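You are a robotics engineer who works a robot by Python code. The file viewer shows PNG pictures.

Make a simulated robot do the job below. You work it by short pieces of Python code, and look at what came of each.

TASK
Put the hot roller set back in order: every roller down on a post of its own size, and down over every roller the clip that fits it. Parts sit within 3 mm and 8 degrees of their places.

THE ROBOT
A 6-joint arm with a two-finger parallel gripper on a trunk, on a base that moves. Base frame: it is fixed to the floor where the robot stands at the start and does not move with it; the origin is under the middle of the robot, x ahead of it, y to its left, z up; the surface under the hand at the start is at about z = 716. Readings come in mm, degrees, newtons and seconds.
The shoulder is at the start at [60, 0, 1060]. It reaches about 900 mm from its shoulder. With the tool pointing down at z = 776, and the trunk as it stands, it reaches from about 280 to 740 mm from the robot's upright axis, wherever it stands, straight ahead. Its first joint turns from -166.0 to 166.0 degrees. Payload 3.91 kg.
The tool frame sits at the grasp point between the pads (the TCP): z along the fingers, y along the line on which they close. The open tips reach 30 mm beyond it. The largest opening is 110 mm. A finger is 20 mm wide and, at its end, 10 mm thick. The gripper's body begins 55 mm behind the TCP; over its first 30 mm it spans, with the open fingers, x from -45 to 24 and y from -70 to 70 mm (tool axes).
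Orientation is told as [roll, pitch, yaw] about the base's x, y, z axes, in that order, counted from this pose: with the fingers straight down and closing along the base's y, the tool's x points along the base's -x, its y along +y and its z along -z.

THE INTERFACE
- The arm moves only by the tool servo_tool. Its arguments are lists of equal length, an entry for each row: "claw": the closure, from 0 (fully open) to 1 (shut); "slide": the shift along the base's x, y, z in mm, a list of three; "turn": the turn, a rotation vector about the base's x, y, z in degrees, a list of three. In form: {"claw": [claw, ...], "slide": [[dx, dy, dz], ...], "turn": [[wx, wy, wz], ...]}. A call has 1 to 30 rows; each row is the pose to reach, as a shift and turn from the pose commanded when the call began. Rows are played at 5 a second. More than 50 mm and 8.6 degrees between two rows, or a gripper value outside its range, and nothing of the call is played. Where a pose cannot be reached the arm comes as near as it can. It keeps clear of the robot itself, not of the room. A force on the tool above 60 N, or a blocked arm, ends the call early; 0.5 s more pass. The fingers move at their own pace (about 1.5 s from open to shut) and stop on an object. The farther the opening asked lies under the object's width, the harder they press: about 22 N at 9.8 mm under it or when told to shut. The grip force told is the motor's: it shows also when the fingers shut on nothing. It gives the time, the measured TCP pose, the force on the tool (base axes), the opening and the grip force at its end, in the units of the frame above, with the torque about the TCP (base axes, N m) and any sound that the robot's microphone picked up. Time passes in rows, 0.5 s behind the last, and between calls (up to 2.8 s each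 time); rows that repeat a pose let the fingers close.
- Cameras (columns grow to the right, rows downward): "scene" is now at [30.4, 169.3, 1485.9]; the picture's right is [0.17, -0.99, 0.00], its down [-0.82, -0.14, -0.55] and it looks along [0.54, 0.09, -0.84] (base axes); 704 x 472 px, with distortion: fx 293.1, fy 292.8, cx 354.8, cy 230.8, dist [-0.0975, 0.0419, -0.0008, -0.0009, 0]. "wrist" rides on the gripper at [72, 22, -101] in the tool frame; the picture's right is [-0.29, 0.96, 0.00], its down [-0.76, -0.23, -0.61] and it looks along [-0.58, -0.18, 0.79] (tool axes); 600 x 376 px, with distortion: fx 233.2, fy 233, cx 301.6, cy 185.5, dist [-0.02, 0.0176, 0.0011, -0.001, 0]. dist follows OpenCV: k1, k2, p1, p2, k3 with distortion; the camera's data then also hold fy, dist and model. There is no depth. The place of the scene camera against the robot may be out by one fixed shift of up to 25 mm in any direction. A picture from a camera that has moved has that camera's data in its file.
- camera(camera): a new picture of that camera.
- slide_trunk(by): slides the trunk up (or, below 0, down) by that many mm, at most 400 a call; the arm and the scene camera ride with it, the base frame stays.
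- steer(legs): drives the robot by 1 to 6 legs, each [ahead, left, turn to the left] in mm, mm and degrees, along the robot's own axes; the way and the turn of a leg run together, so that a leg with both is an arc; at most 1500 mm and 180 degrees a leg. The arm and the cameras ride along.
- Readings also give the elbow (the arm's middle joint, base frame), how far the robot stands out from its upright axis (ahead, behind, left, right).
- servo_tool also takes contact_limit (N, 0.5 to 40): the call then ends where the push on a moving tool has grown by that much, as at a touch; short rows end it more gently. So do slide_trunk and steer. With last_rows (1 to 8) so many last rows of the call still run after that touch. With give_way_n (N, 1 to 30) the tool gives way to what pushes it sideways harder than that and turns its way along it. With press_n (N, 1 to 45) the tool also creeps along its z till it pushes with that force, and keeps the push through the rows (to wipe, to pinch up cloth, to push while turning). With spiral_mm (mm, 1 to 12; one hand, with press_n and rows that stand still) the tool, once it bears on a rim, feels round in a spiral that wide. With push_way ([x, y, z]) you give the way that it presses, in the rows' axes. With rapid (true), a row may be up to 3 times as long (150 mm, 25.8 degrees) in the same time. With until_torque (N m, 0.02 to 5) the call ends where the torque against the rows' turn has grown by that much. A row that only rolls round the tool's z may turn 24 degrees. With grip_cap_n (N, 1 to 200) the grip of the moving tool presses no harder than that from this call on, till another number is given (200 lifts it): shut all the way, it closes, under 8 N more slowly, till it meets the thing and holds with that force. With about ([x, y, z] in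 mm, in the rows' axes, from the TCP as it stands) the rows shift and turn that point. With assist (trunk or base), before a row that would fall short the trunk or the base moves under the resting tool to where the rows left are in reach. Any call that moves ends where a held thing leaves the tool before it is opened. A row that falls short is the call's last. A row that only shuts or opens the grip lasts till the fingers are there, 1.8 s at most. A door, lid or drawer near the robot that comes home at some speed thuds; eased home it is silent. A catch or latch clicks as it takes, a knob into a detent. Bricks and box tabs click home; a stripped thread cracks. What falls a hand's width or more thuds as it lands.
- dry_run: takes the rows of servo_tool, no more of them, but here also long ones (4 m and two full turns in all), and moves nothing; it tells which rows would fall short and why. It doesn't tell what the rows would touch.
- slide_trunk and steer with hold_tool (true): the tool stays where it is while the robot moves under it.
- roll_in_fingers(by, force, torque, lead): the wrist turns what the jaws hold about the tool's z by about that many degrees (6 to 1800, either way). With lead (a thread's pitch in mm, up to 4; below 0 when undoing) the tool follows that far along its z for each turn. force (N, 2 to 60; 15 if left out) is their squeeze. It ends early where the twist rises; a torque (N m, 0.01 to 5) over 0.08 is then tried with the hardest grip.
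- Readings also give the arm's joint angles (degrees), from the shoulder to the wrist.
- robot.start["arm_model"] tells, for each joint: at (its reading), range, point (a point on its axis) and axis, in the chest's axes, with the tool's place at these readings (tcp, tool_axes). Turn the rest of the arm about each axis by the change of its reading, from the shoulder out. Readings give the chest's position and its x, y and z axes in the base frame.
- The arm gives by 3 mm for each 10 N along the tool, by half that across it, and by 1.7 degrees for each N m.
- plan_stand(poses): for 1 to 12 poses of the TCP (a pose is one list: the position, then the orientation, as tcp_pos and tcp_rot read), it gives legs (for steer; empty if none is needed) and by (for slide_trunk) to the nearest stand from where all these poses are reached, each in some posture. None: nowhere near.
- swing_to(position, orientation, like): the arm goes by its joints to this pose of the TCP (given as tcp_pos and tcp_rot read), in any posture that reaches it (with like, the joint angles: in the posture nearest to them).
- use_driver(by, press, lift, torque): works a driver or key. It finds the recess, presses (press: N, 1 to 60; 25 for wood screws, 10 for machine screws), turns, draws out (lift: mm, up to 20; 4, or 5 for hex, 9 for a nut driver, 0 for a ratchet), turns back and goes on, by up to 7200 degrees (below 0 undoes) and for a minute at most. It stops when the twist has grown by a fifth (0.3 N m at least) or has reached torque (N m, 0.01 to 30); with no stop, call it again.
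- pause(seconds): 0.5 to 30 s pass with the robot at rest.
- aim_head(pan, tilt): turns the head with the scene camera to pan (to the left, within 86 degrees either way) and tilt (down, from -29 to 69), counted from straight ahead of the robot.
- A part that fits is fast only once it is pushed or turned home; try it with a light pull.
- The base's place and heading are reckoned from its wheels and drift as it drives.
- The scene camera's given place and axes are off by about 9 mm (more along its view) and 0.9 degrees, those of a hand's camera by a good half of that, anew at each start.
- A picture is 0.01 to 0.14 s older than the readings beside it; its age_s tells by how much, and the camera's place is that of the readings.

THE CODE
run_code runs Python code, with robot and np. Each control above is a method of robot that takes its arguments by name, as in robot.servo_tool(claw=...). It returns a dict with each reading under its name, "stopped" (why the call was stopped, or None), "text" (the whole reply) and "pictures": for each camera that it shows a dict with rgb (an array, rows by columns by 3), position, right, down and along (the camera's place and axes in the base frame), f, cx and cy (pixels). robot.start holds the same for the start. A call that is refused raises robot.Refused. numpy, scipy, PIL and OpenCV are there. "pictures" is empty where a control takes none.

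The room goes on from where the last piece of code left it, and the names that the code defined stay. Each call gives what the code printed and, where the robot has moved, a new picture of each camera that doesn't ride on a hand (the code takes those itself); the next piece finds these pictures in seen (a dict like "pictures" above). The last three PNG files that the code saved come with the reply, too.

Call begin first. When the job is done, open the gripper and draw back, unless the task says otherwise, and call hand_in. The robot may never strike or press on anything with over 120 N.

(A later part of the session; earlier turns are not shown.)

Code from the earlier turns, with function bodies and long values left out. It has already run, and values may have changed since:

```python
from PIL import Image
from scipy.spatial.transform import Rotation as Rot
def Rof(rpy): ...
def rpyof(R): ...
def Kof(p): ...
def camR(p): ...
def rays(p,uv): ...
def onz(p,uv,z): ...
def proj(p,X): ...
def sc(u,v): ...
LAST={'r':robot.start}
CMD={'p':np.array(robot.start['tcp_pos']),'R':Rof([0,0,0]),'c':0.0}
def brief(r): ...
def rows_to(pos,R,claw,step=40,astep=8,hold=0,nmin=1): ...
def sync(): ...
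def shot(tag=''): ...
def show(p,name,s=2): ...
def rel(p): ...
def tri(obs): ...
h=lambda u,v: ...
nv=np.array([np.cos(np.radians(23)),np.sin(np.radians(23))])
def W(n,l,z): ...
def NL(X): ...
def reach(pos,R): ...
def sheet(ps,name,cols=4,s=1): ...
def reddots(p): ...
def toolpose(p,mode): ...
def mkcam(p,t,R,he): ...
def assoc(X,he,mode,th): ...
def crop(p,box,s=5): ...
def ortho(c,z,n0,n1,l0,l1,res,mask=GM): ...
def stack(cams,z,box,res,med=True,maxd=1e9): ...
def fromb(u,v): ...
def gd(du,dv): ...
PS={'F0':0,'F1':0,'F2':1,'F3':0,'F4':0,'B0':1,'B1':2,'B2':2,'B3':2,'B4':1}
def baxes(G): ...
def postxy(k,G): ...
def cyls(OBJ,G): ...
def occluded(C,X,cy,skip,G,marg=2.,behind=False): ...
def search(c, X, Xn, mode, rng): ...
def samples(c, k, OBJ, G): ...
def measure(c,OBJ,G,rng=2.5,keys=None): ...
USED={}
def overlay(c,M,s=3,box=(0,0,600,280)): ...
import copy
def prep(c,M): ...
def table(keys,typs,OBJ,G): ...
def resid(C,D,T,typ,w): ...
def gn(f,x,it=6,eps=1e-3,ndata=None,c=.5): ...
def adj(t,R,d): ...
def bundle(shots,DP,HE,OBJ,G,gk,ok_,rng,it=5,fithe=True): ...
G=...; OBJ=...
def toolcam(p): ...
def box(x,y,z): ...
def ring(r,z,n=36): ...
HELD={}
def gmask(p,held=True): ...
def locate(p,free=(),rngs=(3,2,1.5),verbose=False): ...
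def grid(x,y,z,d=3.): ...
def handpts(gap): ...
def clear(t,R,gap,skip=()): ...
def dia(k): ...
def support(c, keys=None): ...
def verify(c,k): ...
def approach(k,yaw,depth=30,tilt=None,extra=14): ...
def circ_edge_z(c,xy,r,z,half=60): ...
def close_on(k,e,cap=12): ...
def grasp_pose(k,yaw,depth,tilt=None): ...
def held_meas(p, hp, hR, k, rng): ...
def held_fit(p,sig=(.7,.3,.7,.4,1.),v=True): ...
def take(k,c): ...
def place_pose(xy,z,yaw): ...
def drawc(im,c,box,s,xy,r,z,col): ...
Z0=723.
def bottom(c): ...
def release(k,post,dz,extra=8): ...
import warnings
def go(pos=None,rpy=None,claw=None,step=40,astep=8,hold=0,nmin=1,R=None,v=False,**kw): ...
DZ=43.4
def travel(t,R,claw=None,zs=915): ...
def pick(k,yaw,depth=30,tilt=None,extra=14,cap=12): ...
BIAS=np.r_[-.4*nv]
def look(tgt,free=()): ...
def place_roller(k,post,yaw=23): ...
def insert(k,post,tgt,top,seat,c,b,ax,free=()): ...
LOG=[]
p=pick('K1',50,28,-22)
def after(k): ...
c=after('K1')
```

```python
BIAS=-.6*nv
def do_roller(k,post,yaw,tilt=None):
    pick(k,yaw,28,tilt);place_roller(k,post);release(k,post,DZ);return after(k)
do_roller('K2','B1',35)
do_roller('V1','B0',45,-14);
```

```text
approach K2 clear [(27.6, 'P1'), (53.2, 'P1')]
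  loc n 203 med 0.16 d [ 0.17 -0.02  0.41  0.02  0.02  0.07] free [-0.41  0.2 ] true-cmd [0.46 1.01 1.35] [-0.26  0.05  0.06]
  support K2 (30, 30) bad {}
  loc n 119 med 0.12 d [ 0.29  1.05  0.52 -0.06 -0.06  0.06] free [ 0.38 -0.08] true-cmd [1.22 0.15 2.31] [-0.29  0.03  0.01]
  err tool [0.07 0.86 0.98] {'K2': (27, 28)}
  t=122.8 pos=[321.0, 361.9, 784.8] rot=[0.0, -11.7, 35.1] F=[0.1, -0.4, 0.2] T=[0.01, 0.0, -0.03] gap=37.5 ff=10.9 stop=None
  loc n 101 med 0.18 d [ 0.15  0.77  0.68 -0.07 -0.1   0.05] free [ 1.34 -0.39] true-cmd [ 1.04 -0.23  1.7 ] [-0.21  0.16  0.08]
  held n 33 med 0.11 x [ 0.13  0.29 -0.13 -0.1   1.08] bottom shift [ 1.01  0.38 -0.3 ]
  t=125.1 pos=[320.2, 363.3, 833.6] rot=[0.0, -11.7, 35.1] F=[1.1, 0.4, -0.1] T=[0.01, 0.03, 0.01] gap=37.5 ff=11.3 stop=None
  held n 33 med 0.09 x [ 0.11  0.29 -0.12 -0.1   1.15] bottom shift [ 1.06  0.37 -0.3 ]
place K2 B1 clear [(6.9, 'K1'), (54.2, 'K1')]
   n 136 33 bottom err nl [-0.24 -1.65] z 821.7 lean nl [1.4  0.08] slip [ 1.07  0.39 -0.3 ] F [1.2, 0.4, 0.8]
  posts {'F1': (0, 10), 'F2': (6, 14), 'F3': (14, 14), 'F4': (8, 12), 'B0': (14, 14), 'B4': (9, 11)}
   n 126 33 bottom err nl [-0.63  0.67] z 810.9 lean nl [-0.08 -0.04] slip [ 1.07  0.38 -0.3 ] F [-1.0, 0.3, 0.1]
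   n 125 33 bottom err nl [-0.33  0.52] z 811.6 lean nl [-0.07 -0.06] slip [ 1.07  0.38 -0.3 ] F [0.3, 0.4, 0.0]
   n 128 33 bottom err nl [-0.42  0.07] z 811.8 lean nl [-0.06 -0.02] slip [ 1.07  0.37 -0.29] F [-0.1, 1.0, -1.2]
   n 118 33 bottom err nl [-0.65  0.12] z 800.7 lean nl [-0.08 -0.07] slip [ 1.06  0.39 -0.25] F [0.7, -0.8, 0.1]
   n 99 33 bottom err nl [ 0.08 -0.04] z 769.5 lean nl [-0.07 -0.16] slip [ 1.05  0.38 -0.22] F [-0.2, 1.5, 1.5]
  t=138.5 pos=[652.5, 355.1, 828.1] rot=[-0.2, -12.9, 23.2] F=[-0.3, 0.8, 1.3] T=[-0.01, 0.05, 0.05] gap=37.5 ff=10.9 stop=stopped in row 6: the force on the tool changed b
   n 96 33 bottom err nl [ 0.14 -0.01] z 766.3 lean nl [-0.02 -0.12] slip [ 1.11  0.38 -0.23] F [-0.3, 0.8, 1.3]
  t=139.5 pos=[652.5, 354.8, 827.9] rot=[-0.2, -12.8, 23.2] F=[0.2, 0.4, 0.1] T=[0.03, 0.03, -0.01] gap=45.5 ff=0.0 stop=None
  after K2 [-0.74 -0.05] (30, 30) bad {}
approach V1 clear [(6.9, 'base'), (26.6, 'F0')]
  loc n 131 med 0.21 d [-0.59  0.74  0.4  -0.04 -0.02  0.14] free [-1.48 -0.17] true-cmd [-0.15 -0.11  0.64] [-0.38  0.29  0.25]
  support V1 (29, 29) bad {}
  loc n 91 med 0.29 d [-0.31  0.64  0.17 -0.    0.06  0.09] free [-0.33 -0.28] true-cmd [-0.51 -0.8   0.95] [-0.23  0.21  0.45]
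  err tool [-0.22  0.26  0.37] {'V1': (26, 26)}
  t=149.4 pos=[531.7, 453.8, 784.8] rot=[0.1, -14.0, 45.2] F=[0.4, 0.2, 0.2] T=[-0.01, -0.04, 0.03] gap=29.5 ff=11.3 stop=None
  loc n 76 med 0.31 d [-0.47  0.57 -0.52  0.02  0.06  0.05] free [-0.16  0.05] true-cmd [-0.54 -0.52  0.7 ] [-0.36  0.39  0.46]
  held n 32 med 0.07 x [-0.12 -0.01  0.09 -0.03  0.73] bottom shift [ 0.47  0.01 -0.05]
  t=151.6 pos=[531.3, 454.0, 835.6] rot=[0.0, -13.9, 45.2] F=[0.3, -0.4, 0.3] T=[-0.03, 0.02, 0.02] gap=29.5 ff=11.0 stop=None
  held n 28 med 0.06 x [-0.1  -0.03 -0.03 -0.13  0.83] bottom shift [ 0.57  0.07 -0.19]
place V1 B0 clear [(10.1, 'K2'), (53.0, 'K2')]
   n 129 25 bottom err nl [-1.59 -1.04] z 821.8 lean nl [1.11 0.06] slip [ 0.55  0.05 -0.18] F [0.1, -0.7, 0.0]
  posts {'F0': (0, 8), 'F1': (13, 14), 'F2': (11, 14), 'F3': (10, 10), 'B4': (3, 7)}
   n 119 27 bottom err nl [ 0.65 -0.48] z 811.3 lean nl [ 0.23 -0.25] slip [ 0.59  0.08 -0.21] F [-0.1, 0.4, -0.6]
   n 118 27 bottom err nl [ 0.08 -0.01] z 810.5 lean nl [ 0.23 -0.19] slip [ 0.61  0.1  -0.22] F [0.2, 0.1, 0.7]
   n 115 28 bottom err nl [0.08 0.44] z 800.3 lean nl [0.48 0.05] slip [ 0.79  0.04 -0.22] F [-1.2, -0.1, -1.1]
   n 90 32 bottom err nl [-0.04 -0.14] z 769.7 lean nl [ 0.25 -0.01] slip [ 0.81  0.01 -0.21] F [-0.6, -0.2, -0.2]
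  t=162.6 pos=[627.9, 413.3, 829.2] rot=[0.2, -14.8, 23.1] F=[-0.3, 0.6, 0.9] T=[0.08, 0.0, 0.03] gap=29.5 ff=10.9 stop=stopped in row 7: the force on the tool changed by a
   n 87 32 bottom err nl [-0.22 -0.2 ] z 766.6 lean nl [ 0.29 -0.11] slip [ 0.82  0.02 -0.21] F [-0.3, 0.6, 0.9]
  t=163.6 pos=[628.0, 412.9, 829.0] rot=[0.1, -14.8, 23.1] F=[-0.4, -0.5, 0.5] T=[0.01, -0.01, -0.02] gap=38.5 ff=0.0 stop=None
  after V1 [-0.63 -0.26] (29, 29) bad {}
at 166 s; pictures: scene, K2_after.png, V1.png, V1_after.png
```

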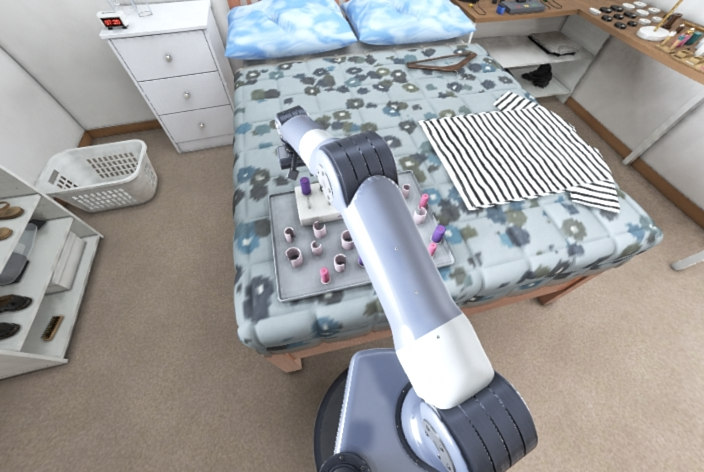

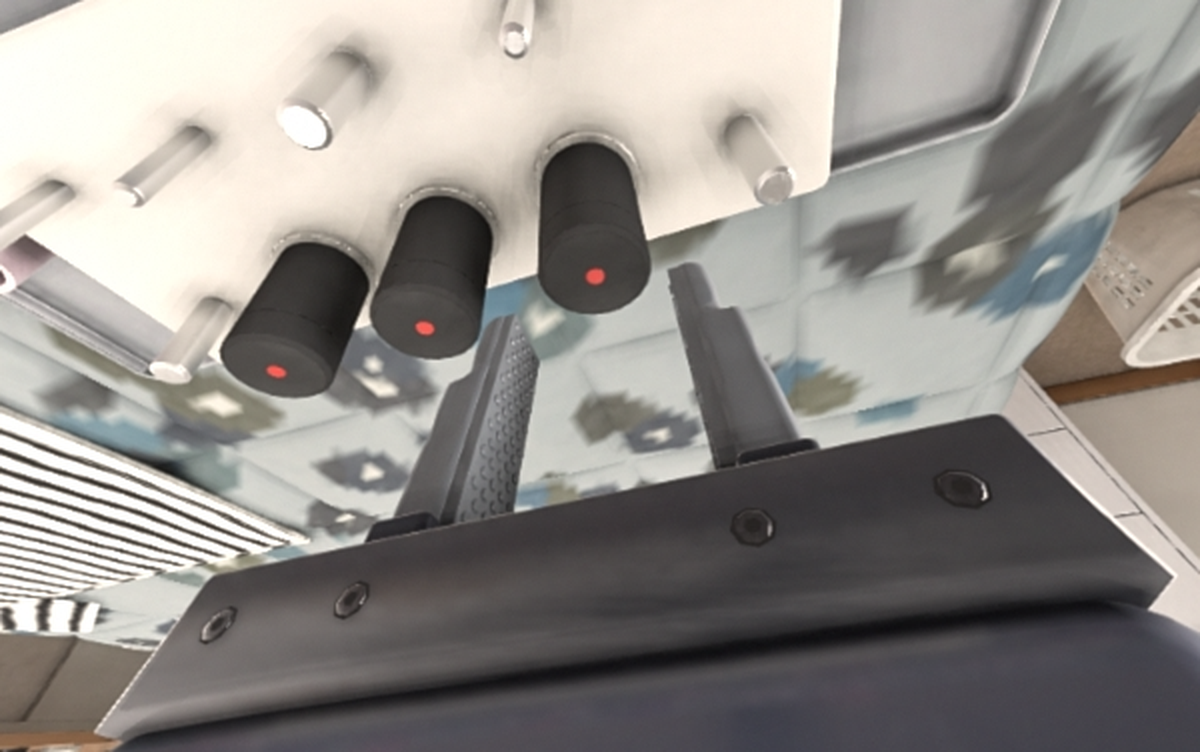

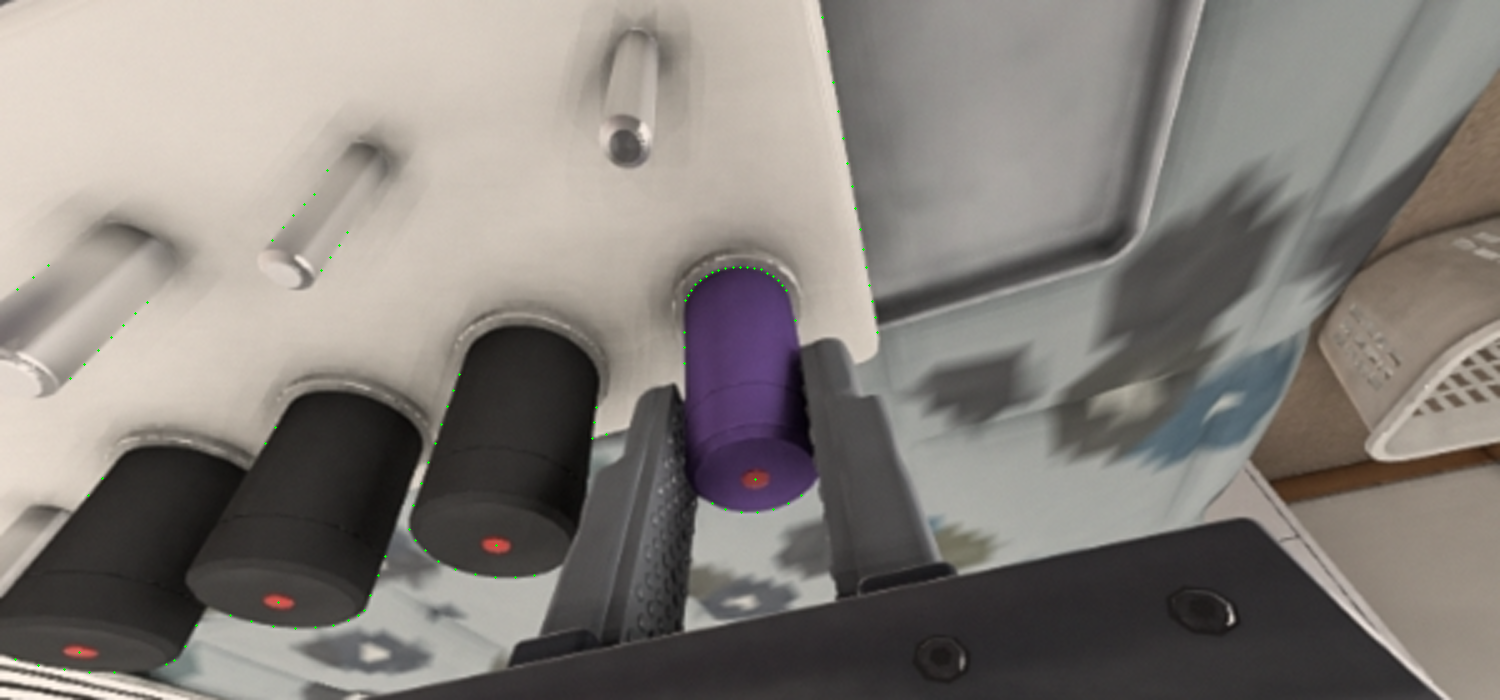

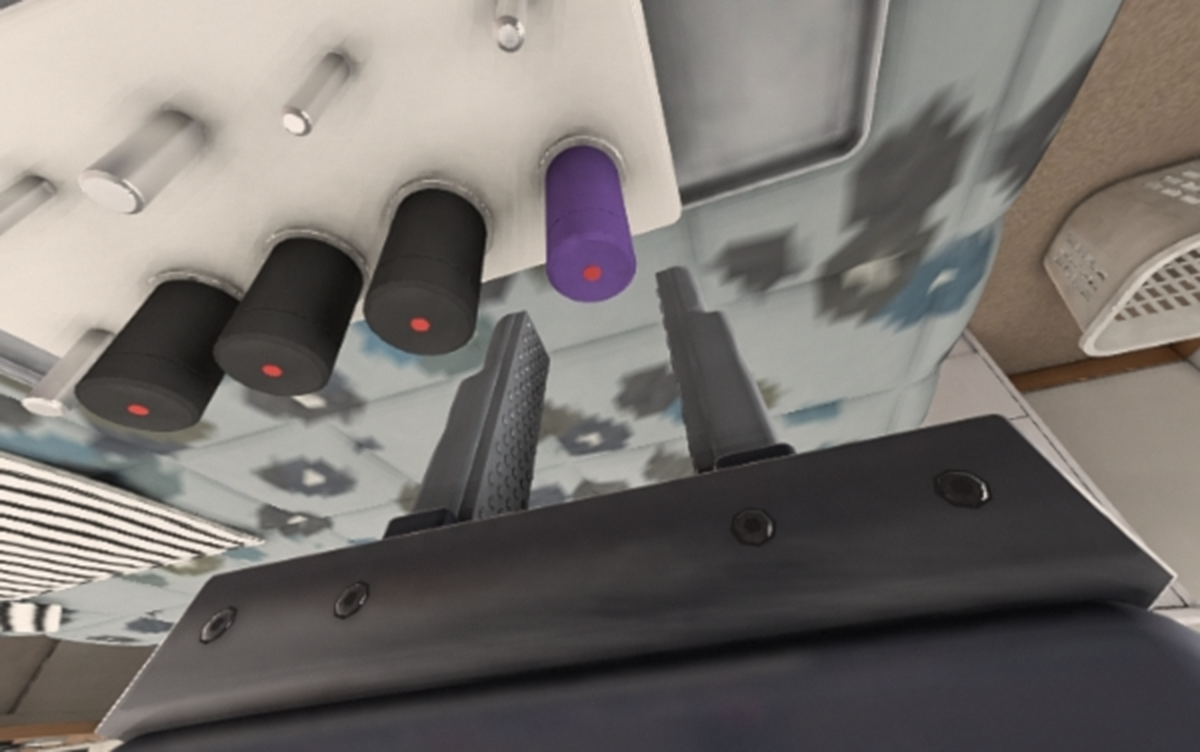

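```python
for k in('K1','K2','K3','V1'): OBJ[k]['xy']=postxy(OBJ[k]['post'],G)+BIAS
def release(k,post,dz,extra=8):
    g=dia(k)+extra
    r=go(claw=1-g/110,hold=2,v=True)
    o=OBJ[k];o.update(xy=postxy(post,G)+BIAS,dz=dz,held=False,post=post);o['with']=(post,'base');HELD.clear()
    if o['kind']=='rol': USED[post]=k
    else:
        a=USED[post];o['with']+=(a,);OBJ[a]['with']+=(k,);OBJ[a]['clipped']=k
    r=go(CMD['p']+[0,0,45 if o['kind']=='rol' else 52],step=5,contact_limit=4);assert not r['stopped']
do_roller('V3','B4',10,-14)
do_roller('V2','F2',-10);
```

```text
approach V3 clear [(31.0, 'P4'), (49.3, 'P4')]
  loc n 99 med 0.18 d [ 0.27  0.67  0.15  0.03 -0.    0.  ] free [-0.46  0.08] true-cmd [ 1.06 -0.15 -1.04] [0.02 0.3  0.14]
  support V3 (26, 29) bad {}
  loc n 75 med 0.11 d [-0.42  0.35  0.14 -0.05  0.05  0.05] free [0.71 0.07] true-cmd [ 0.38 -0.59 -0.38] [0.02 0.3  0.11]
  err tool [-1.26  0.27  0.99] {'V3': (27, 29)}
  t=176.1 pos=[549.3, -15.3, 785.8] rot=[0.0, -13.5, 10.2] F=[-0.7, 1.4, 0.0] T=[0.0, 0.0, 0.01] gap=29.6 ff=10.6 stop=None
  loc n 64 med 0.16 d [ 0.2   0.09  0.29  0.01 -0.02  0.03] free [0.88 0.8 ] true-cmd [ 0.68  0.27 -0.25] [-0.11  0.42  0.26]
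  held n 30 med 0.07 x [ 0.23  0.05 -0.21  0.    0.9 ] bottom shift [ 0.97  0.05 -0.38]
  t=178.3 pos=[549.3, -15.3, 834.9] rot=[0.0, -13.6, 10.2] F=[0.2, 0.2, -0.4] T=[-0.01, -0.03, 0.03] gap=29.6 ff=10.0 stop=None
  held n 31 med 0.08 x [ 0.26  0.04 -0.18  0.03  0.9 ] bottom shift [ 1.    0.02 -0.36]
place V3 B4 clear [(11.2, 'K3'), (53.3, 'K3')]
   n 103 31 bottom err nl [-1.82 -1.08] z 819.2 lean nl [1.12 0.1 ] slip [ 1.    0.06 -0.31] F [0.0, 0.2, 0.0]
  posts {'F4': (3, 8)}
   n 91 28 bottom err nl [ 1.25 -0.12] z 811.6 lean nl [ 0.35 -0.04] slip [ 1.05  0.06 -0.32] F [0.6, 0.2, -1.0]
   n 95 28 bottom err nl [-0.62 -0.22] z 811.0 lean nl [ 0.28 -0.11] slip [ 1.03  0.06 -0.31] F [-0.5, -0.1, 0.2]
   n 94 28 bottom err nl [ 0.21 -0.06] z 810.6 lean nl [0.39 0.01] slip [ 1.07  0.06 -0.33] F [0.9, -0.7, 0.2]
   n 92 30 bottom err nl [0.17 0.18] z 801.3 lean nl [ 0.77 -0.2 ] slip [ 1.34  0.14 -0.46] F [-1.6, 1.5, -0.4]
   n 87 31 bottom err nl [0.06 0.07] z 770.4 lean nl [ 0.71 -0.12] slip [ 1.49  0.15 -0.52] F [-0.1, 0.9, 0.3]
  t=191.2 pos=[729.6, 178.4, 828.7] rot=[0.0, -14.4, 23.3] F=[0.2, 1.8, 0.1] T=[0.06, 0.0, 0.0] gap=29.6 ff=10.1 stop=stopped in row 6: the force on the tool changed by as 
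   n 85 31 bottom err nl [-0.01  0.03] z 766.2 lean nl [ 0.62 -0.15] slip [ 1.46  0.15 -0.52] F [0.2, 1.8, 0.1]
  t=192.1 pos=[730.9, 177.3, 829.5] rot=[0.0, -14.3, 23.3] F=[-0.9, 1.0, -1.0] T=[-0.01, -0.04, -0.02] gap=37.4 ff=0.0 stop=None
  after V3 [-0.26 -0.12] (23, 29) bad {}
approach V2 clear [(17.4, 'P2'), (61.0, 'P2')]
  loc n 174 med 0.18 d [ 0.36 -1.39  0.49  0.   -0.1   0.  ] free [-0.02 -0.15] true-cmd [ 0.89 -1.53  0.55] [0.11 0.08 0.35]
  support V2 (26, 29) bad {}
  loc n 83 med 0.32 d [ 0.02 -0.2  -0.41  0.06 -0.06  0.01] free [-0.72 -0.09] true-cmd [ 0.55 -0.95  0.49] [0.16 0.14 0.23]
  err tool [ 0.24 -0.72 -0.11] {'V2': (26, 26)}
  t=202.9 pos=[431.7, 196.8, 786.0] rot=[-0.1, -11.7, -9.8] F=[-0.4, -0.9, 0.4] T=[0.03, -0.01, 0.0] gap=29.4 ff=10.2 stop=None
  loc n 71 med 0.32 d [ 0.55 -0.22 -0.88  0.03 -0.08  0.19] free [-0.48  0.29] true-cmd [-0.05 -0.95  0.3 ] [-0.05  0.26  0.39]
  held n 31 med 0.09 x [ 0.27  0.08 -0.22 -0.07  0.76] bottom shift [ 0.88  0.13 -0.34]
  t=205.2 pos=[433.1, 195.8, 834.0] rot=[-0.1, -11.7, -9.8] F=[0.2, 0.6, 0.2] T=[0.0, 0.02, 0.0] gap=29.4 ff=10.7 stop=None
  held n 31 med 0.09 x [ 0.28  0.08 -0.21 -0.12  0.75] bottom shift [ 0.89  0.18 -0.33]
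place V2 F2 clear [(30.2, 'F3'), (66.1, 'K2')]
   n 212 31 bottom err nl [-2.03 -1.32] z 820.2 lean nl [1.51 0.21] slip [ 1.    0.11 -0.4 ] F [0.1, -0.6, -0.3]
  posts {'F0': (14, 14), 'F1': (14, 14), 'F3': (11, 14), 'F4': (13, 14)}
   n 206 30 bottom err nl [0.19 0.29] z 812.3 lean nl [ 0.2  -0.33] slip [ 1.01  0.09 -0.33] F [0.0, 0.2, 0.0]
   n 204 30 bottom err nl [0.24 0.1 ] z 799.9 lean nl [ 0.9  -0.31] slip [ 1.88  0.21 -0.66] F [-1.1, -0.3, -0.1]
   n 153 31 bottom err nl [0.28 0.37] z 770.0 lean nl [ 1.1  -0.24] slip [ 2.1   0.25 -0.82] F [-0.1, -0.6, -0.8]
  t=216.7 pos=[621.5, 271.8, 826.8] rot=[0.0, -13.0, 23.3] F=[-0.4, 0.1, 1.9] T=[-0.02, -0.01, 0.0] gap=29.4 ff=10.7 stop=stopped in row 7: the force on the tool changed by
   n 149 31 bottom err nl [0.07 0.08] z 766.0 lean nl [ 1.15 -0.22] slip [ 2.13  0.22 -0.83] F [-0.4, 0.1, 1.9]
  t=217.7 pos=[621.6, 271.5, 826.7] rot=[0.0, -12.9, 23.3] F=[0.5, 0.1, 0.2] T=[0.02, 0.0, 0.01] gap=37.8 ff=0.0 stop=None
  after V2 [ 0.33 -0.  ] (27, 29) bad {}
at 220 s; pictures: scene, V3_after.png, V2.png, V2_after.png
```

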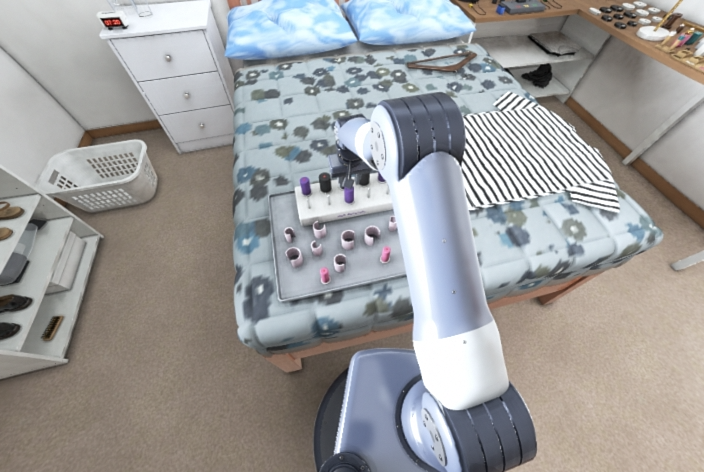

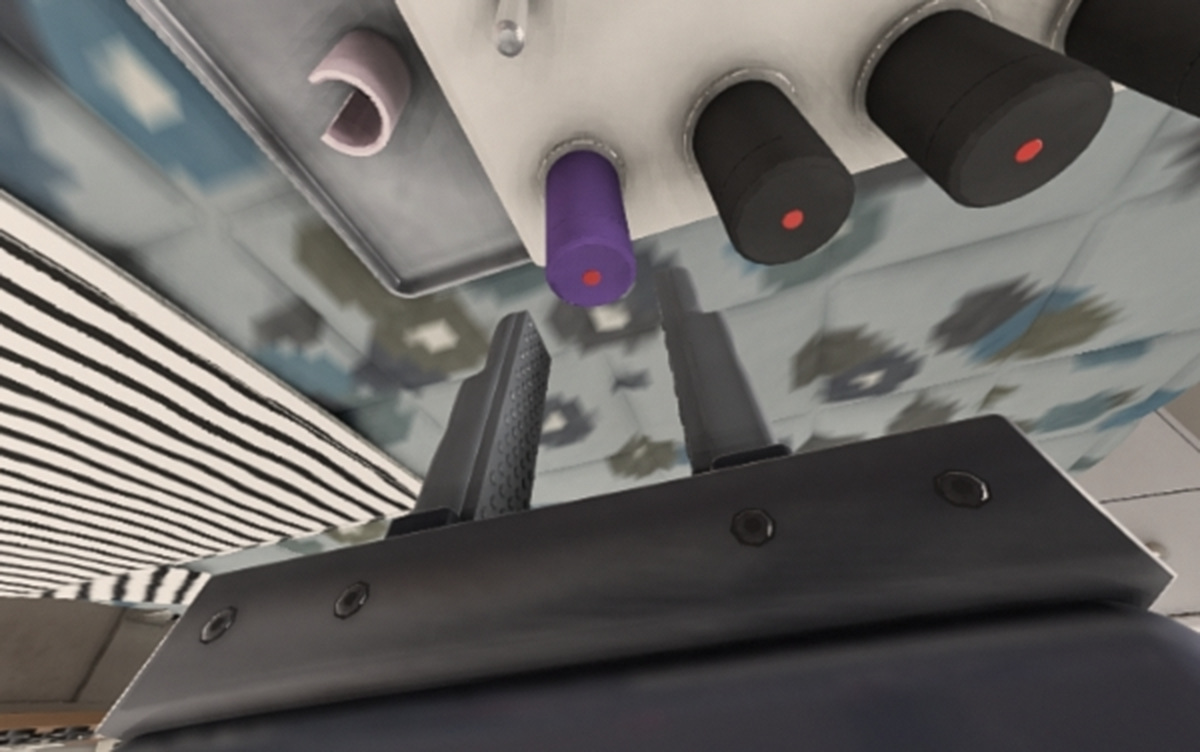

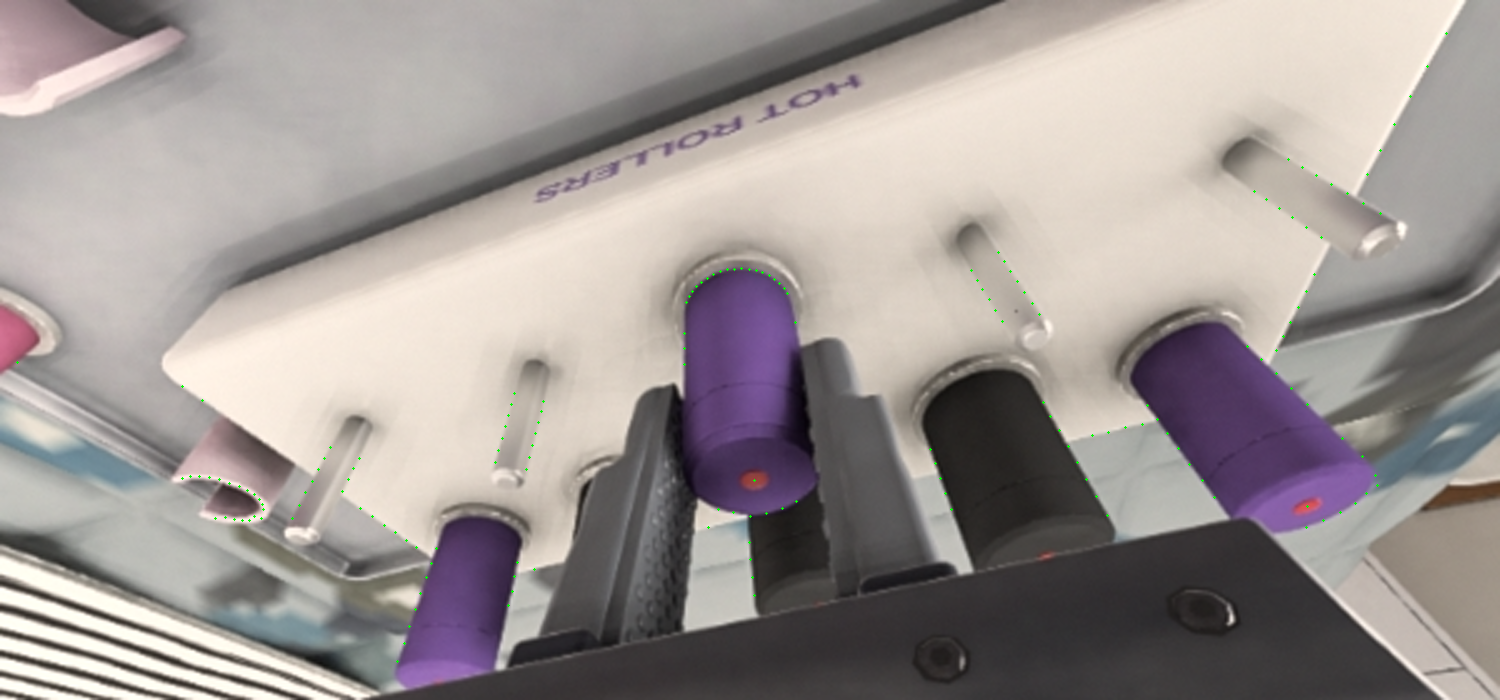

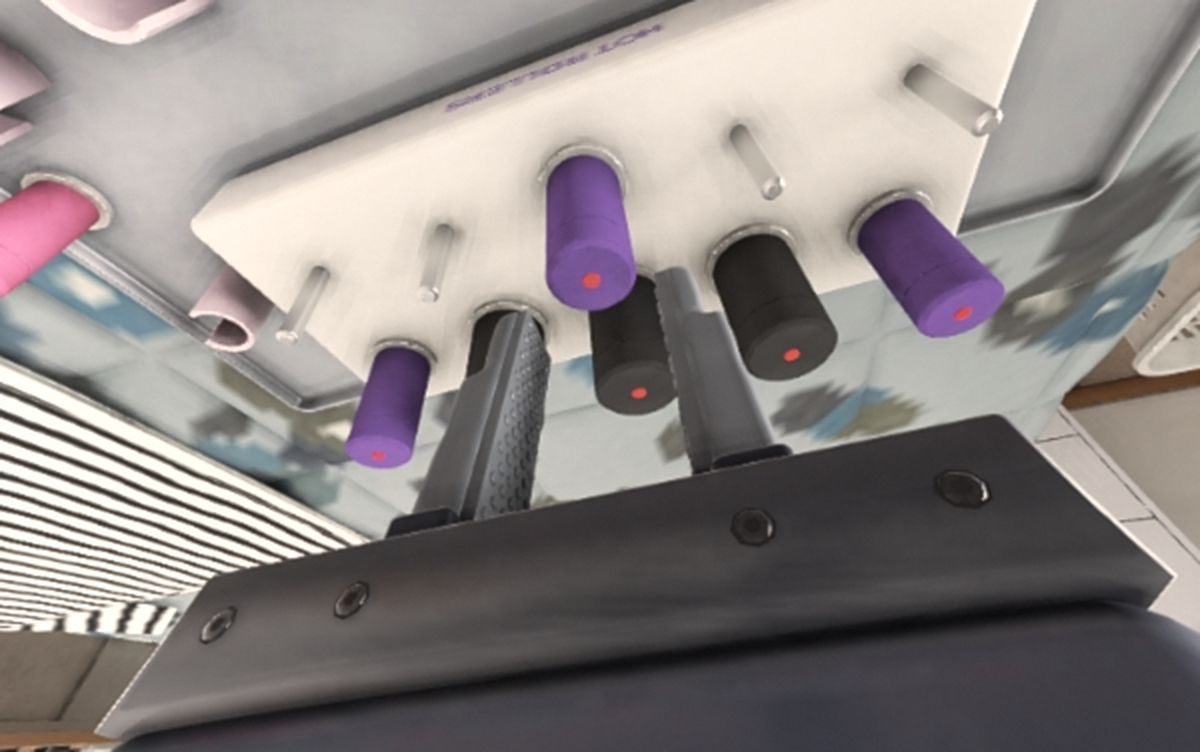

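```python
do_roller('P1','F0',-10)
do_roller('P2','F1',23);
O_=copy.deepcopy(OBJ)
for k,post in(('P3','F4'),('P4','F3')): OBJ[k].update(xy=postxy(post,G),dz=DZ)
for k,o in OBJ.items():
    if o['kind']=='clip':
        print(k,round(o['g']))
        for y in sorted(((o['g']+d+b+180)%360-180) for b in(0,180) for d in(-20,0,20)):
            t,R=grasp_pose(k,y,22,-13);print('    ',round(y),clear(t,R,dia(k)+12,(k,)))
OBJ=O_
```

```text
approach P1 clear [(22.9, 'm2'), (78.5, 'l1')]
  loc n 137 med 0.2 d [-0.13 -0.1   0.1  -0.02 -0.11  0.08] free [-0.11  0.01] true-cmd [-0.38 -1.79  0.03] [-0.02  0.02  0.56]
  support P1 (25, 28) bad {}
  loc n 73 med 0.22 d [ 0.39 -0.38  0.44 -0.03 -0.01 -0.02] free [0.23 0.18] true-cmd [ 0.5  -0.75  1.13] [-0.2   0.16 -0.01]
  err tool [ 0.71 -0.96  0.97] {'P1': (22, 25)}
  t=229.1 pos=[358.8, 292.4, 786.8] rot=[-0.1, -11.6, -10.5] F=[-0.7, 0.1, 2.3] T=[0.03, 0.05, 0.02] gap=21.6 ff=10.7 stop=None
  loc n 65 med 0.3 d [ 0.02  0.42 -0.52  0.01  0.01 -0.04] free [-0.06 -0.12] true-cmd [ 0.74 -1.22  0.88] [-0.02  0.36  0.06]
  held n 25 med 0.05 x [ 0.33 -0.02 -0.01 -0.17 -0.11] bottom shift [0.24 0.11 0.01]
  t=231.4 pos=[357.7, 293.4, 836.0] rot=[-0.1, -11.6, -10.4] F=[0.5, -0.5, 0.0] T=[0.0, -0.01, 0.04] gap=21.6 ff=10.2 stop=None
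  held n 25 med 0.05 x [ 0.35 -0.02 -0.06 -0.18 -0.1 ] bottom shift [ 0.26  0.12 -0.04]
place P1 F0 clear [(33.7, 'base'), (67.1, 'K2')]
   n 164 19 bottom err nl [-0.41 -1.84] z 820.6 lean nl [ 0.29 -0.25] slip [ 0.31  0.11 -0.  ] F [-0.1, -0.2, 0.7]
  posts {'F0': (3, 6), 'F1': (3, 14), 'F3': (14, 14), 'F4': (6, 14)}
   n 164 20 bottom err nl [0.76 0.32] z 811.5 lean nl [ 0.34 -0.21] slip [ 0.3   0.1  -0.02] F [-0.7, -0.9, -0.1]
   n 161 19 bottom err nl [-0.56  0.3 ] z 811.1 lean nl [ 0.28 -0.16] slip [0.29 0.09 0.02] F [0.2, 1.7, -0.5]
   n 161 20 bottom err nl [-0.91  0.37] z 811.2 lean nl [ 0.36 -0.16] slip [ 0.34  0.1  -0.04] F [0.2, -0.5, -0.9]
   n 160 20 bottom err nl [-0.07 -0.38] z 811.1 lean nl [ 0.38 -0.21] slip [ 0.33  0.11 -0.04] F [-0.4, -1.1, 0.2]
   n 162 19 bottom err nl [-0.17  0.26] z 802.0 lean nl [ 0.93 -0.29] slip [ 0.86  0.22 -0.27] F [-0.4, -0.8, -0.3]
   n 107 18 bottom err nl [-0.95  0.23] z 767.3 lean nl [ 1.28 -0.3 ] slip [ 1.08  0.13 -0.33] F [-3.6, 1.7, -0.1]
  t=244.3 pos=[571.6, 389.2, 829.4] rot=[0.2, -11.6, 23.0] F=[-0.2, 0.7, 0.3] T=[0.02, 0.0, -0.01] gap=21.6 ff=10.5 stop=stopped in row 5: the force on the tool changed by 
   n 114 21 bottom err nl [-0.85 -0.05] z 766.0 lean nl [ 1.15 -0.38] slip [ 1.08  0.17 -0.35] F [-0.2, 0.7, 0.3]
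  t=245.2 pos=[572.2, 389.4, 830.5] rot=[0.2, -11.5, 23.0] F=[0.5, 0.3, 0.5] T=[0.01, -0.03, 0.0] gap=30.4 ff=0.1 stop=None
  after P1 [-0.44 -0.1 ] (27, 28) bad {}
approach P2 clear [(40.7, 'l3'), (73.6, 'P4')]
  loc n 167 med 0.21 d [ 0.71  0.53  0.6   0.02 -0.08 -0.04] free [ 0.08 -0.15] true-cmd [-0.48 -0.62  1.46] [-0.14  0.16  0.11]
  support P2 (24, 28) bad {}
  loc n 91 med 0.17 d [-0.22  0.29  0.22  0.07 -0.07  0.11] free [-0.28 -0.19] true-cmd [ 0.29 -1.35  0.52] [-0.12  0.17  0.17]
  err tool [ 0.55  0.91 -1.07] {'P2': (25, 28)}
  t=257.7 pos=[453.3, 132.7, 783.7] rot=[-0.1, -11.7, 23.1] F=[0.7, -0.1, 1.7] T=[-0.02, -0.03, -0.02] gap=21.3 ff=10.9 stop=None
  loc n 69 med 0.14 d [ 0.21  0.16  0.5   0.05 -0.03  0.05] free [-0.57 -0.03] true-cmd [ 0.07 -0.91 -0.09] [-0.19  0.17  0.17]
  held n 23 med 0.09 x [ 0.05  0.04 -0.04 -0.04  0.24] bottom shift [ 0.24  0.07 -0.08]
  t=259.8 pos=[453.2, 132.6, 833.4] rot=[-0.1, -11.7, 23.1] F=[0.3, 0.2, -0.3] T=[0.0, 0.01, 0.02] gap=21.3 ff=10.7 stop=None
  held n 22 med 0.1 x [-0.06  0.13  0.09  0.07  0.34] bottom shift [0.2  0.08 0.03]
place P2 F1 clear [(17.9, 'V2'), (52.7, 'V2')]
   n 215 23 bottom err nl [-0.6  -1.44] z 820.7 lean nl [ 0.35 -0.12] slip [ 0.25  0.12 -0.04] F [-0.7, 0.5, 0.6]
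  posts {'F1': (5, 6), 'F3': (14, 14), 'F4': (9, 14)}
   n 205 24 bottom err nl [-0.24  0.61] z 812.7 lean nl [ 0.45 -0.11] slip [ 0.29  0.11 -0.12] F [0.4, 0.2, 0.5]
   n 206 26 bottom err nl [-0.24  0.58] z 810.5 lean nl [0.69 0.01] slip [ 0.33  0.07 -0.1 ] F [1.1, -0.4, -0.6]
   n 203 24 bottom err nl [-0.41  0.35] z 810.5 lean nl [ 0.67 -0.01] slip [ 0.34  0.09 -0.12] F [-0.6, 0.3, 0.5]
   n 205 25 bottom err nl [ 0.47 -0.46] z 811.3 lean nl [0.87 0.11] slip [ 0.34  0.08 -0.08] F [-0.1, -0.4, 0.2]
   n 206 26 bottom err nl [ 0.39 -0.77] z 811.7 lean nl [0.91 0.05] slip [ 0.36  0.07 -0.11] F [0.5, -0.8, 0.0]
  t=269.1 pos=[596.5, 329.4, 868.0] rot=[-0.1, -11.7, 23.1] F=[-1.2, 0.7, 0.3] T=[0.02, 0.02, 0.02] gap=21.3 ff=9.7 stop=stopped in row 5: the force on the tool changed by 
   n 204 22 bottom err nl [ 0.02 -0.22] z 808.8 lean nl [ 0.59 -0.18] slip [ 0.38  0.13 -0.19] F [-1.2, 0.7, 0.3]
   n 206 24 bottom err nl [ 0.47 -1.07] z 812.4 lean nl [0.77 0.04] slip [ 0.4   0.08 -0.1 ] F [0.3, 0.6, -0.1]
   n 205 25 bottom err nl [ 0.16 -0.08] z 811.4 lean nl [0.49 0.12] slip [ 0.37  0.08 -0.11] F [-0.5, 0.2, -0.3]
   n 197 20 bottom err nl [-0.36  0.63] z 800.9 lean nl [-0.05  0.13] slip [ 0.4   0.01 -0.15] F [0.0, -1.2, -0.3]
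   n 139 21 bottom err nl [-0.47  0.29] z 769.0 lean nl [ 0.21 -0.17] slip [ 0.77 -0.02 -0.3 ] F [-0.1, -0.5, 0.3]
  t=276.2 pos=[596.0, 329.4, 826.1] rot=[0.0, -12.3, 23.2] F=[0.0, 0.1, 0.2] T=[0.02, 0.02, 0.03] gap=21.3 ff=10.8 stop=stopped in row 4: the force on the tool changed by a
   n 141 23 bottom err nl [-0.31  0.14] z 766.8 lean nl [ 0.34 -0.2 ] slip [ 0.83  0.02 -0.35] F [0.0, 0.1, 0.2]
  t=277.2 pos=[595.7, 329.7, 826.2] rot=[0.0, -12.2, 23.2] F=[0.0, -0.2, 1.2] T=[0.0, 0.01, -0.03] gap=29.8 ff=0.1 stop=None
  after P2 [ 0.54 -0.1 ] (28, 28) bad {}
s1 -100
     -120 [(18.5, 'base'), (22.7, 'P1')]
     -100 [(20.0, 'base'), (22.9, 'P1')]
     -80 [(20.9, 'base'), (25.3, 'P1')]
     60 [(19.0, 'base'), (22.8, 'P1')]
     80 [(15.9, 'base'), (20.1, 'P1')]
     100 [(17.7, 'base'), (12.3, 'P1')]
s2 -25
     -45 [(18.2, 'm1'), (52.5, 'P1')]
     -25 [(25.8, 'l1'), (54.7, 'l1')]
     -5 [(15.4, 'l1'), (54.7, 'l1')]
     135 [(14.1, 'm1'), (45.2, 'P1')]
     155 [(25.0, 'm1'), (35.3, 'P1')]
     175 [(18.4, 'l1'), (22.6, 'P2')]
s3 96
     -104 [(20.5, 'l3'), (0.0, 'P4')]
     -84 [(28.4, 'l3'), (11.0, 'V2')]
     -64 [(32.3, 'base'), (23.8, 'P3')]
     76 [(25.9, 'l3'), (23.5, 'P3')]
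     96 [(31.7, 'l3'), (22.9, 'P3')]
     116 [(30.0, 'base'), (21.5, 'P3')]
s4 -96
     -116 [(2.4, 'base'), (0.0, 'P3')]
     -96 [(7.7, 'base'), (1.1, 'V3')]
     -76 [(15.9, 'base'), (3.1, 'V3')]
     64 [(3.0, 'base'), (10.0, 'P3')]
     84 [(8.4, 'base'), (20.5, 'P3')]
     104 [(16.9, 'base'), (31.4, 'P3')]
m1 -21
     -41 [(0.3, 'base'), (5.8, 'P1')]
     -21 [(3.8, 'base'), (10.9, 'P1')]
     -1 [(11.2, 'base'), (24.4, 'P1')]
     139 [(0.0, 'base'), (0.0, 'P1')]
     159 [(3.1, 'base'), (0.0, 'P1')]
     179 [(10.1, 'base'), (2.1, 'P2')]
m2 -87
     -107 [(19.3, 'l2'), (55.0, 'l2')]
     -87 [(21.6, 'l2'), (57.1, 'l1')]
     -67 [(24.0, 'l2'), (54.9, 's2')]
     73 [(20.8, 'l2'), (60.9, 'l2')]
     93 [(18.5, 'l2'), (55.0, 'l2')]
     113 [(18.7, 'l2'), (54.7, 'l2')]
m3 65
     -135 [(38.0, 's3'), (23.3, 'P3')]
     -115 [(41.0, 's3'), (0.0, 'P3')]
     -95 [(50.9, 's3'), (0.0, 'P3')]
     45 [(42.2, 's3'), (66.8, 's3')]
     65 [(46.2, 's3'), (71.8, 's3')]
     85 [(53.0, 'base'), (73.7, 's4')]
l1 135
     -65 [(23.8, 's1'), (59.5, 's1')]
     -45 [(25.8, 's1'), (65.4, 's1')]
     -25 [(31.3, 's1'), (70.7, 's1')]
     115 [(22.9, 's1'), (56.8, 's2')]
     135 [(20.1, 's1'), (54.7, 's1')]
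     155 [(27.2, 's1'), (54.7, 's1')]
l2 -83
     -103 [(20.7, 'm2'), (24.8, 'P1')]
     -83 [(17.7, 'm2'), (37.2, 'P2')]
     -63 [(21.3, 'm2'), (46.2, 'V2')]
     77 [(20.3, 'm2'), (45.0, 'V2')]
     97 [(22.1, 'm2'), (48.9, 'V2')]
     117 [(26.1, 'm2'), (42.6, 'V2')]
l3 -122
     -142 [(5.6, 'l2'), (0.0, 'P4')]
     -122 [(10.6, 'l2'), (0.0, 'V2')]
     -102 [(24.2, 'l2'), (20.4, 'V2')]
     38 [(9.9, 'l2'), (61.6, 's3')]
     58 [(14.3, 'l2'), (55.4, 's3')]
     78 [(23.7, 's3'), (50.1, 'P4')]
at 279 s; pictures: scene, P1_after.png, P2.png, P2_after.png
```

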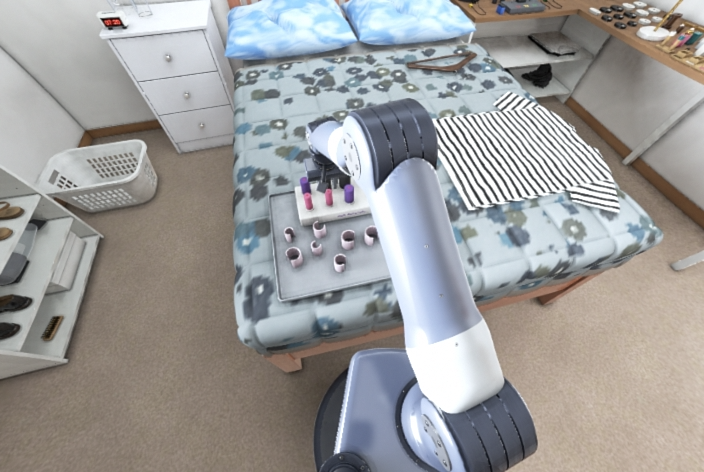

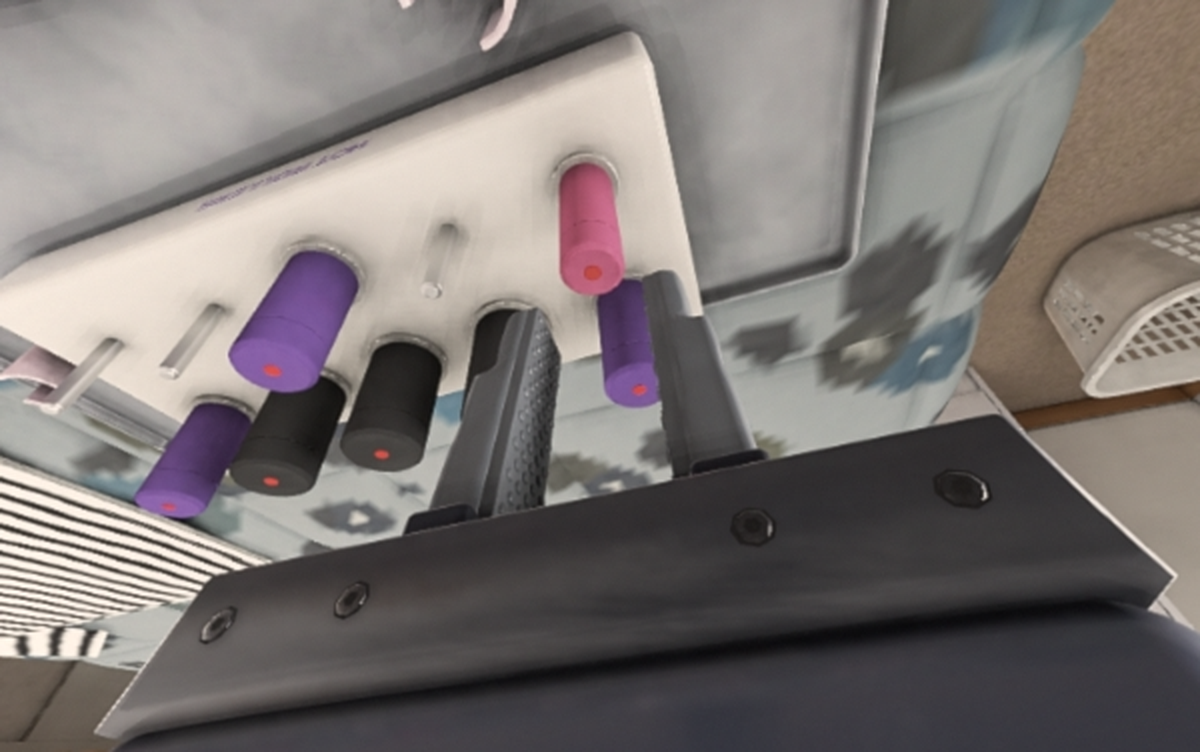

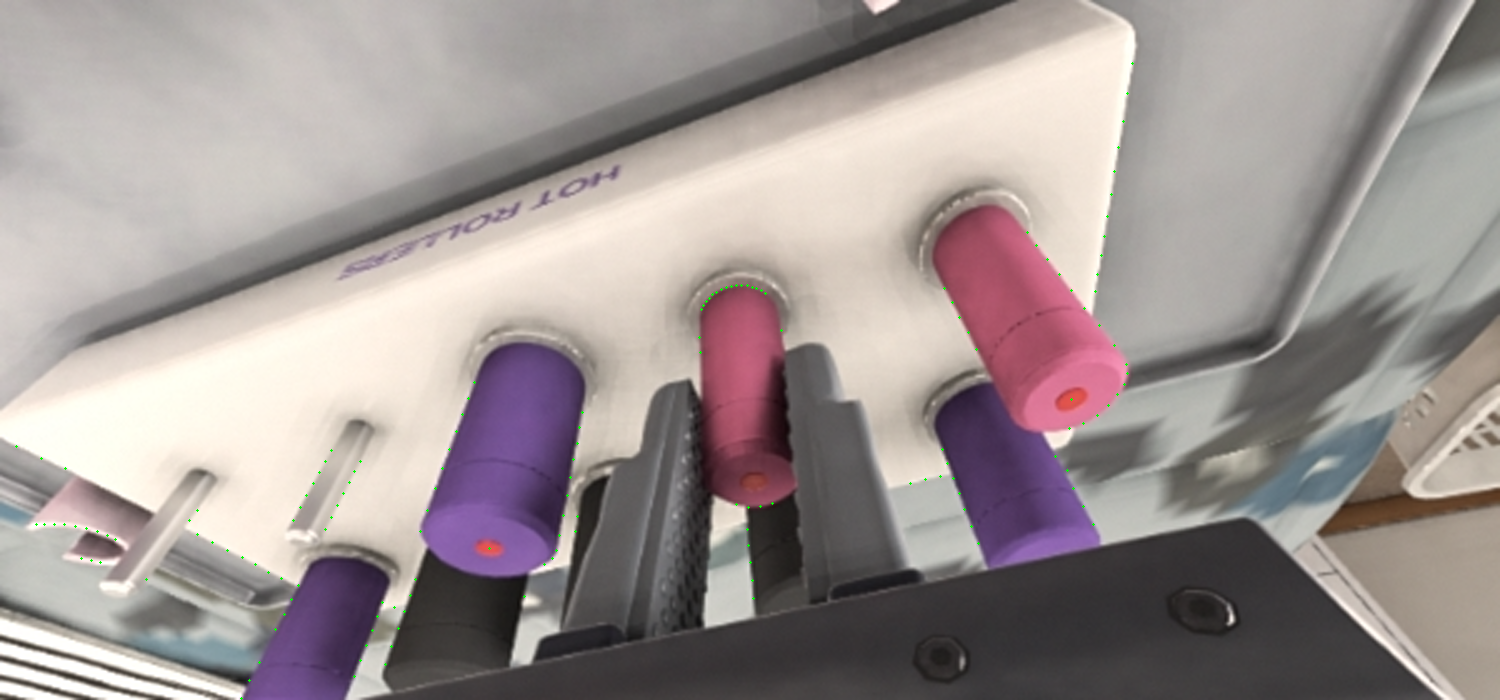

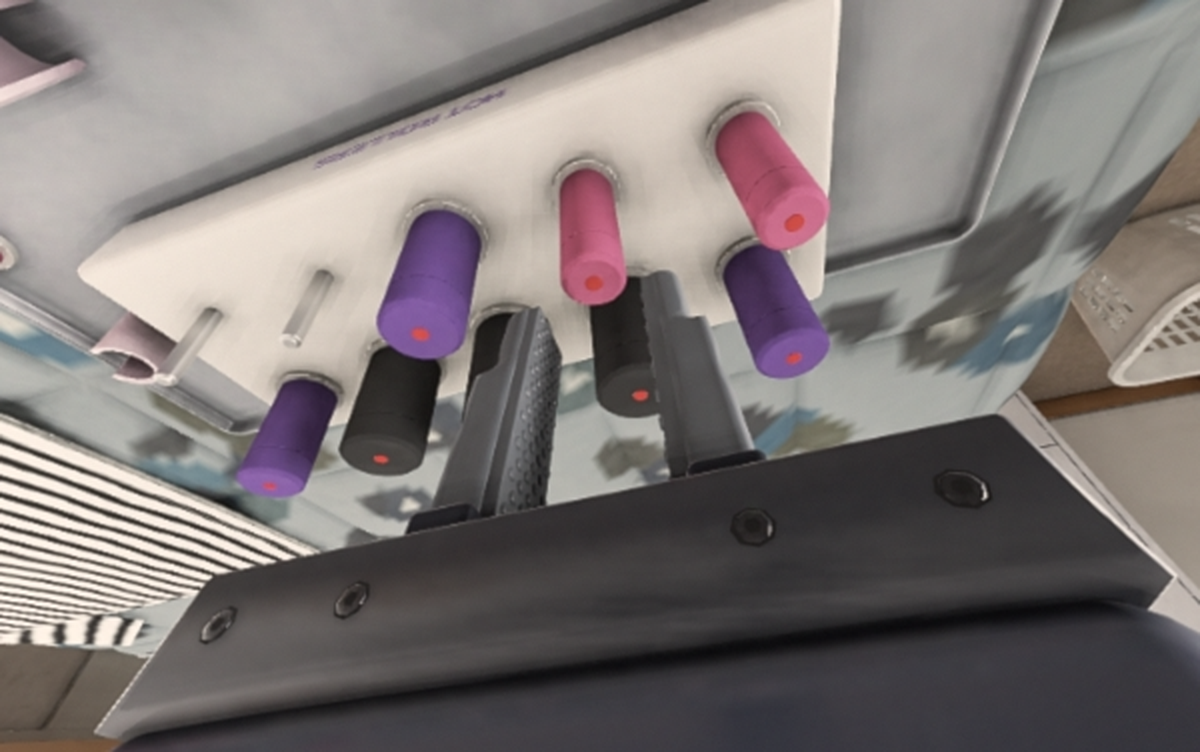

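```python
do_roller('P4','F3',10)
do_roller('P3','F4',-10);
```

```text
approach P4 clear [(102.5, 'm3'), (105.2, 's3')]
  loc n 78 med 0.21 d [ 0.1   0.63 -0.45 -0.09  0.05  0.05] free [-0.01  0.01] true-cmd [ 0.76 -0.39  2.01] [-0.11  0.27  0.02]
  support P4 (22, 29) bad {}
  loc n 35 med 0.2 d [ 0.15  0.2   1.16  0.03 -0.01 -0.01] free [-1.18  1.04] true-cmd [0.73 0.48 0.92] [-0.05  0.3   0.01]
  err tool [ 0.85  0.36 -1.3 ] {'P4': (27, 27)}
  t=288.9 pos=[486.1, 4.4, 783.3] rot=[-0.1, -11.6, 10.0] F=[-0.6, -0.7, 0.5] T=[-0.01, 0.03, -0.01] gap=21.4 ff=10.4 stop=None
  loc n 15 med 0.13 d [-0.26  0.43  0.31  0.04 -0.01  0.03] free [-0.14  0.59] true-cmd [ 0.03 -0.1   0.36] [-0.1   0.35  0.02]
  held n 24 med 0.12 x [ 0.11  0.13 -0.11 -0.11  0.5 ] bottom shift [ 0.5   0.21 -0.18]
  t=291.1 pos=[486.7, 5.0, 833.6] rot=[-0.1, -11.6, 10.0] F=[0.2, 0.0, 0.3] T=[-0.03, -0.01, 0.01] gap=21.4 ff=10.3 stop=None
  held n 20 med 0.15 x [ 0.08  0.13 -0.23 -0.12  0.69] bottom shift [ 0.63  0.22 -0.32]
place P4 F3 clear [(18.8, 'V2'), (52.7, 'V2')]
   n 242 21 bottom err nl [-1.15 -1.39] z 820.5 lean nl [ 0.65 -0.18] slip [ 0.6   0.23 -0.39] F [-0.3, -0.2, -0.3]
  posts {'F3': (4, 6), 'F4': (12, 14)}
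   n 225 14 bottom err nl [-0.02  0.21] z 812.2 lean nl [0.36 0.16] slip [ 0.54  0.18 -0.23] F [0.5, -0.5, 0.4]
   n 214 15 bottom err nl [0.02 0.65] z 799.2 lean nl [0.45 0.09] slip [ 0.58  0.18 -0.37] F [-0.5, -0.1, -1.2]
   n 144 22 bottom err nl [-0.35 -0.05] z 769.8 lean nl [0.63 0.05] slip [ 0.73  0.18 -0.32] F [-1.2, 1.3, 0.2]
  t=303.6 pos=[645.9, 212.0, 825.5] rot=[-0.1, -11.8, 23.4] F=[-0.4, 1.9, 1.3] T=[0.14, 0.01, 0.01] gap=21.4 ff=10.4 stop=stopped in row 7: the force on the tool changed by
   n 134 25 bottom err nl [-0.49  0.05] z 766.0 lean nl [0.63 0.04] slip [ 0.73  0.23 -0.33] F [-0.4, 1.9, 1.3]
  t=304.6 pos=[646.0, 211.9, 825.2] rot=[-0.2, -12.2, 23.5] F=[-0.6, 0.4, -0.7] T=[-0.02, 0.0, 0.02] gap=29.5 ff=0.1 stop=None
  after P4 [-0.3   0.08] (27, 27) bad {}
approach P3 clear [(26.5, 'm3'), (53.8, 'F4')]
  loc n 95 med 0.24 d [-0.13  0.31 -0.61  0.05  0.03 -0.09] free [-0.42  0.56] true-cmd [-0.32 -0.5   0.81] [0.08 0.21 0.31]
  support P3 (27, 28) bad {}
  loc n 60 med 0.23 d [-0.02 -0.53 -0.06  0.    0.01 -0.13] free [-0.43  0.17] true-cmd [-0.65 -0.51  0.98] [0.07 0.22 0.27]
  err tool [0.16 0.15 0.14] {'P3': (25, 26)}
  t=315.3 pos=[666.8, 34.1, 785.8] rot=[-0.2, -11.6, -9.5] F=[0.5, 0.5, 0.3] T=[-0.03, 0.03, 0.0] gap=21.5 ff=10.4 stop=None
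  loc n 48 med 0.31 d [-0.08  0.16 -0.48 -0.02  0.02 -0.09] free [-0.33 -0.42] true-cmd [-0.51 -1.02  0.76] [-0.15  0.41  0.35]
  held n 19 med 0.4 x [ 0.59  0.32 -0.48 -0.4   2.68] bottom shift [ 2.75  0.65 -0.97]
  t=317.4 pos=[668.2, 35.0, 835.6] rot=[-0.2, -11.6, -9.5] F=[0.7, -0.9, 0.2] T=[-0.04, 0.03, -0.01] gap=21.5 ff=10.7 stop=None
  held n 12 med 0.1 x [-0.02  0.05  0.04  0.    0.08] bottom shift [0.05 0.05 0.03]
Traceback (most recent call last):
  File "code31", line 3, in <module>
    do_roller('P3','F4',-10);
    ~~~~~~~~~^^^^^^^^^^^^^^^
  File "code28", line 4, in do_roller
    pick(k,yaw,28,tilt);place_roller(k,post);release(k,post,DZ);return after(k)
    ~~~~^^^^^^^^^^^^^^^
  File "code26", line 31, in pick
    p=shot('lift');hf=held_fit(p);assert len(hf[2])>12 and np.linalg.norm(hf[0]-HELD['p'])<3
                                         ^^^^^^^^^^^^^^^^^^^^^^^^^^^^^^^^^^^^^^^^^^^^^^^^^^^
AssertionError
at 317 s; pictures: scene, P4.png, P4_after.png
```

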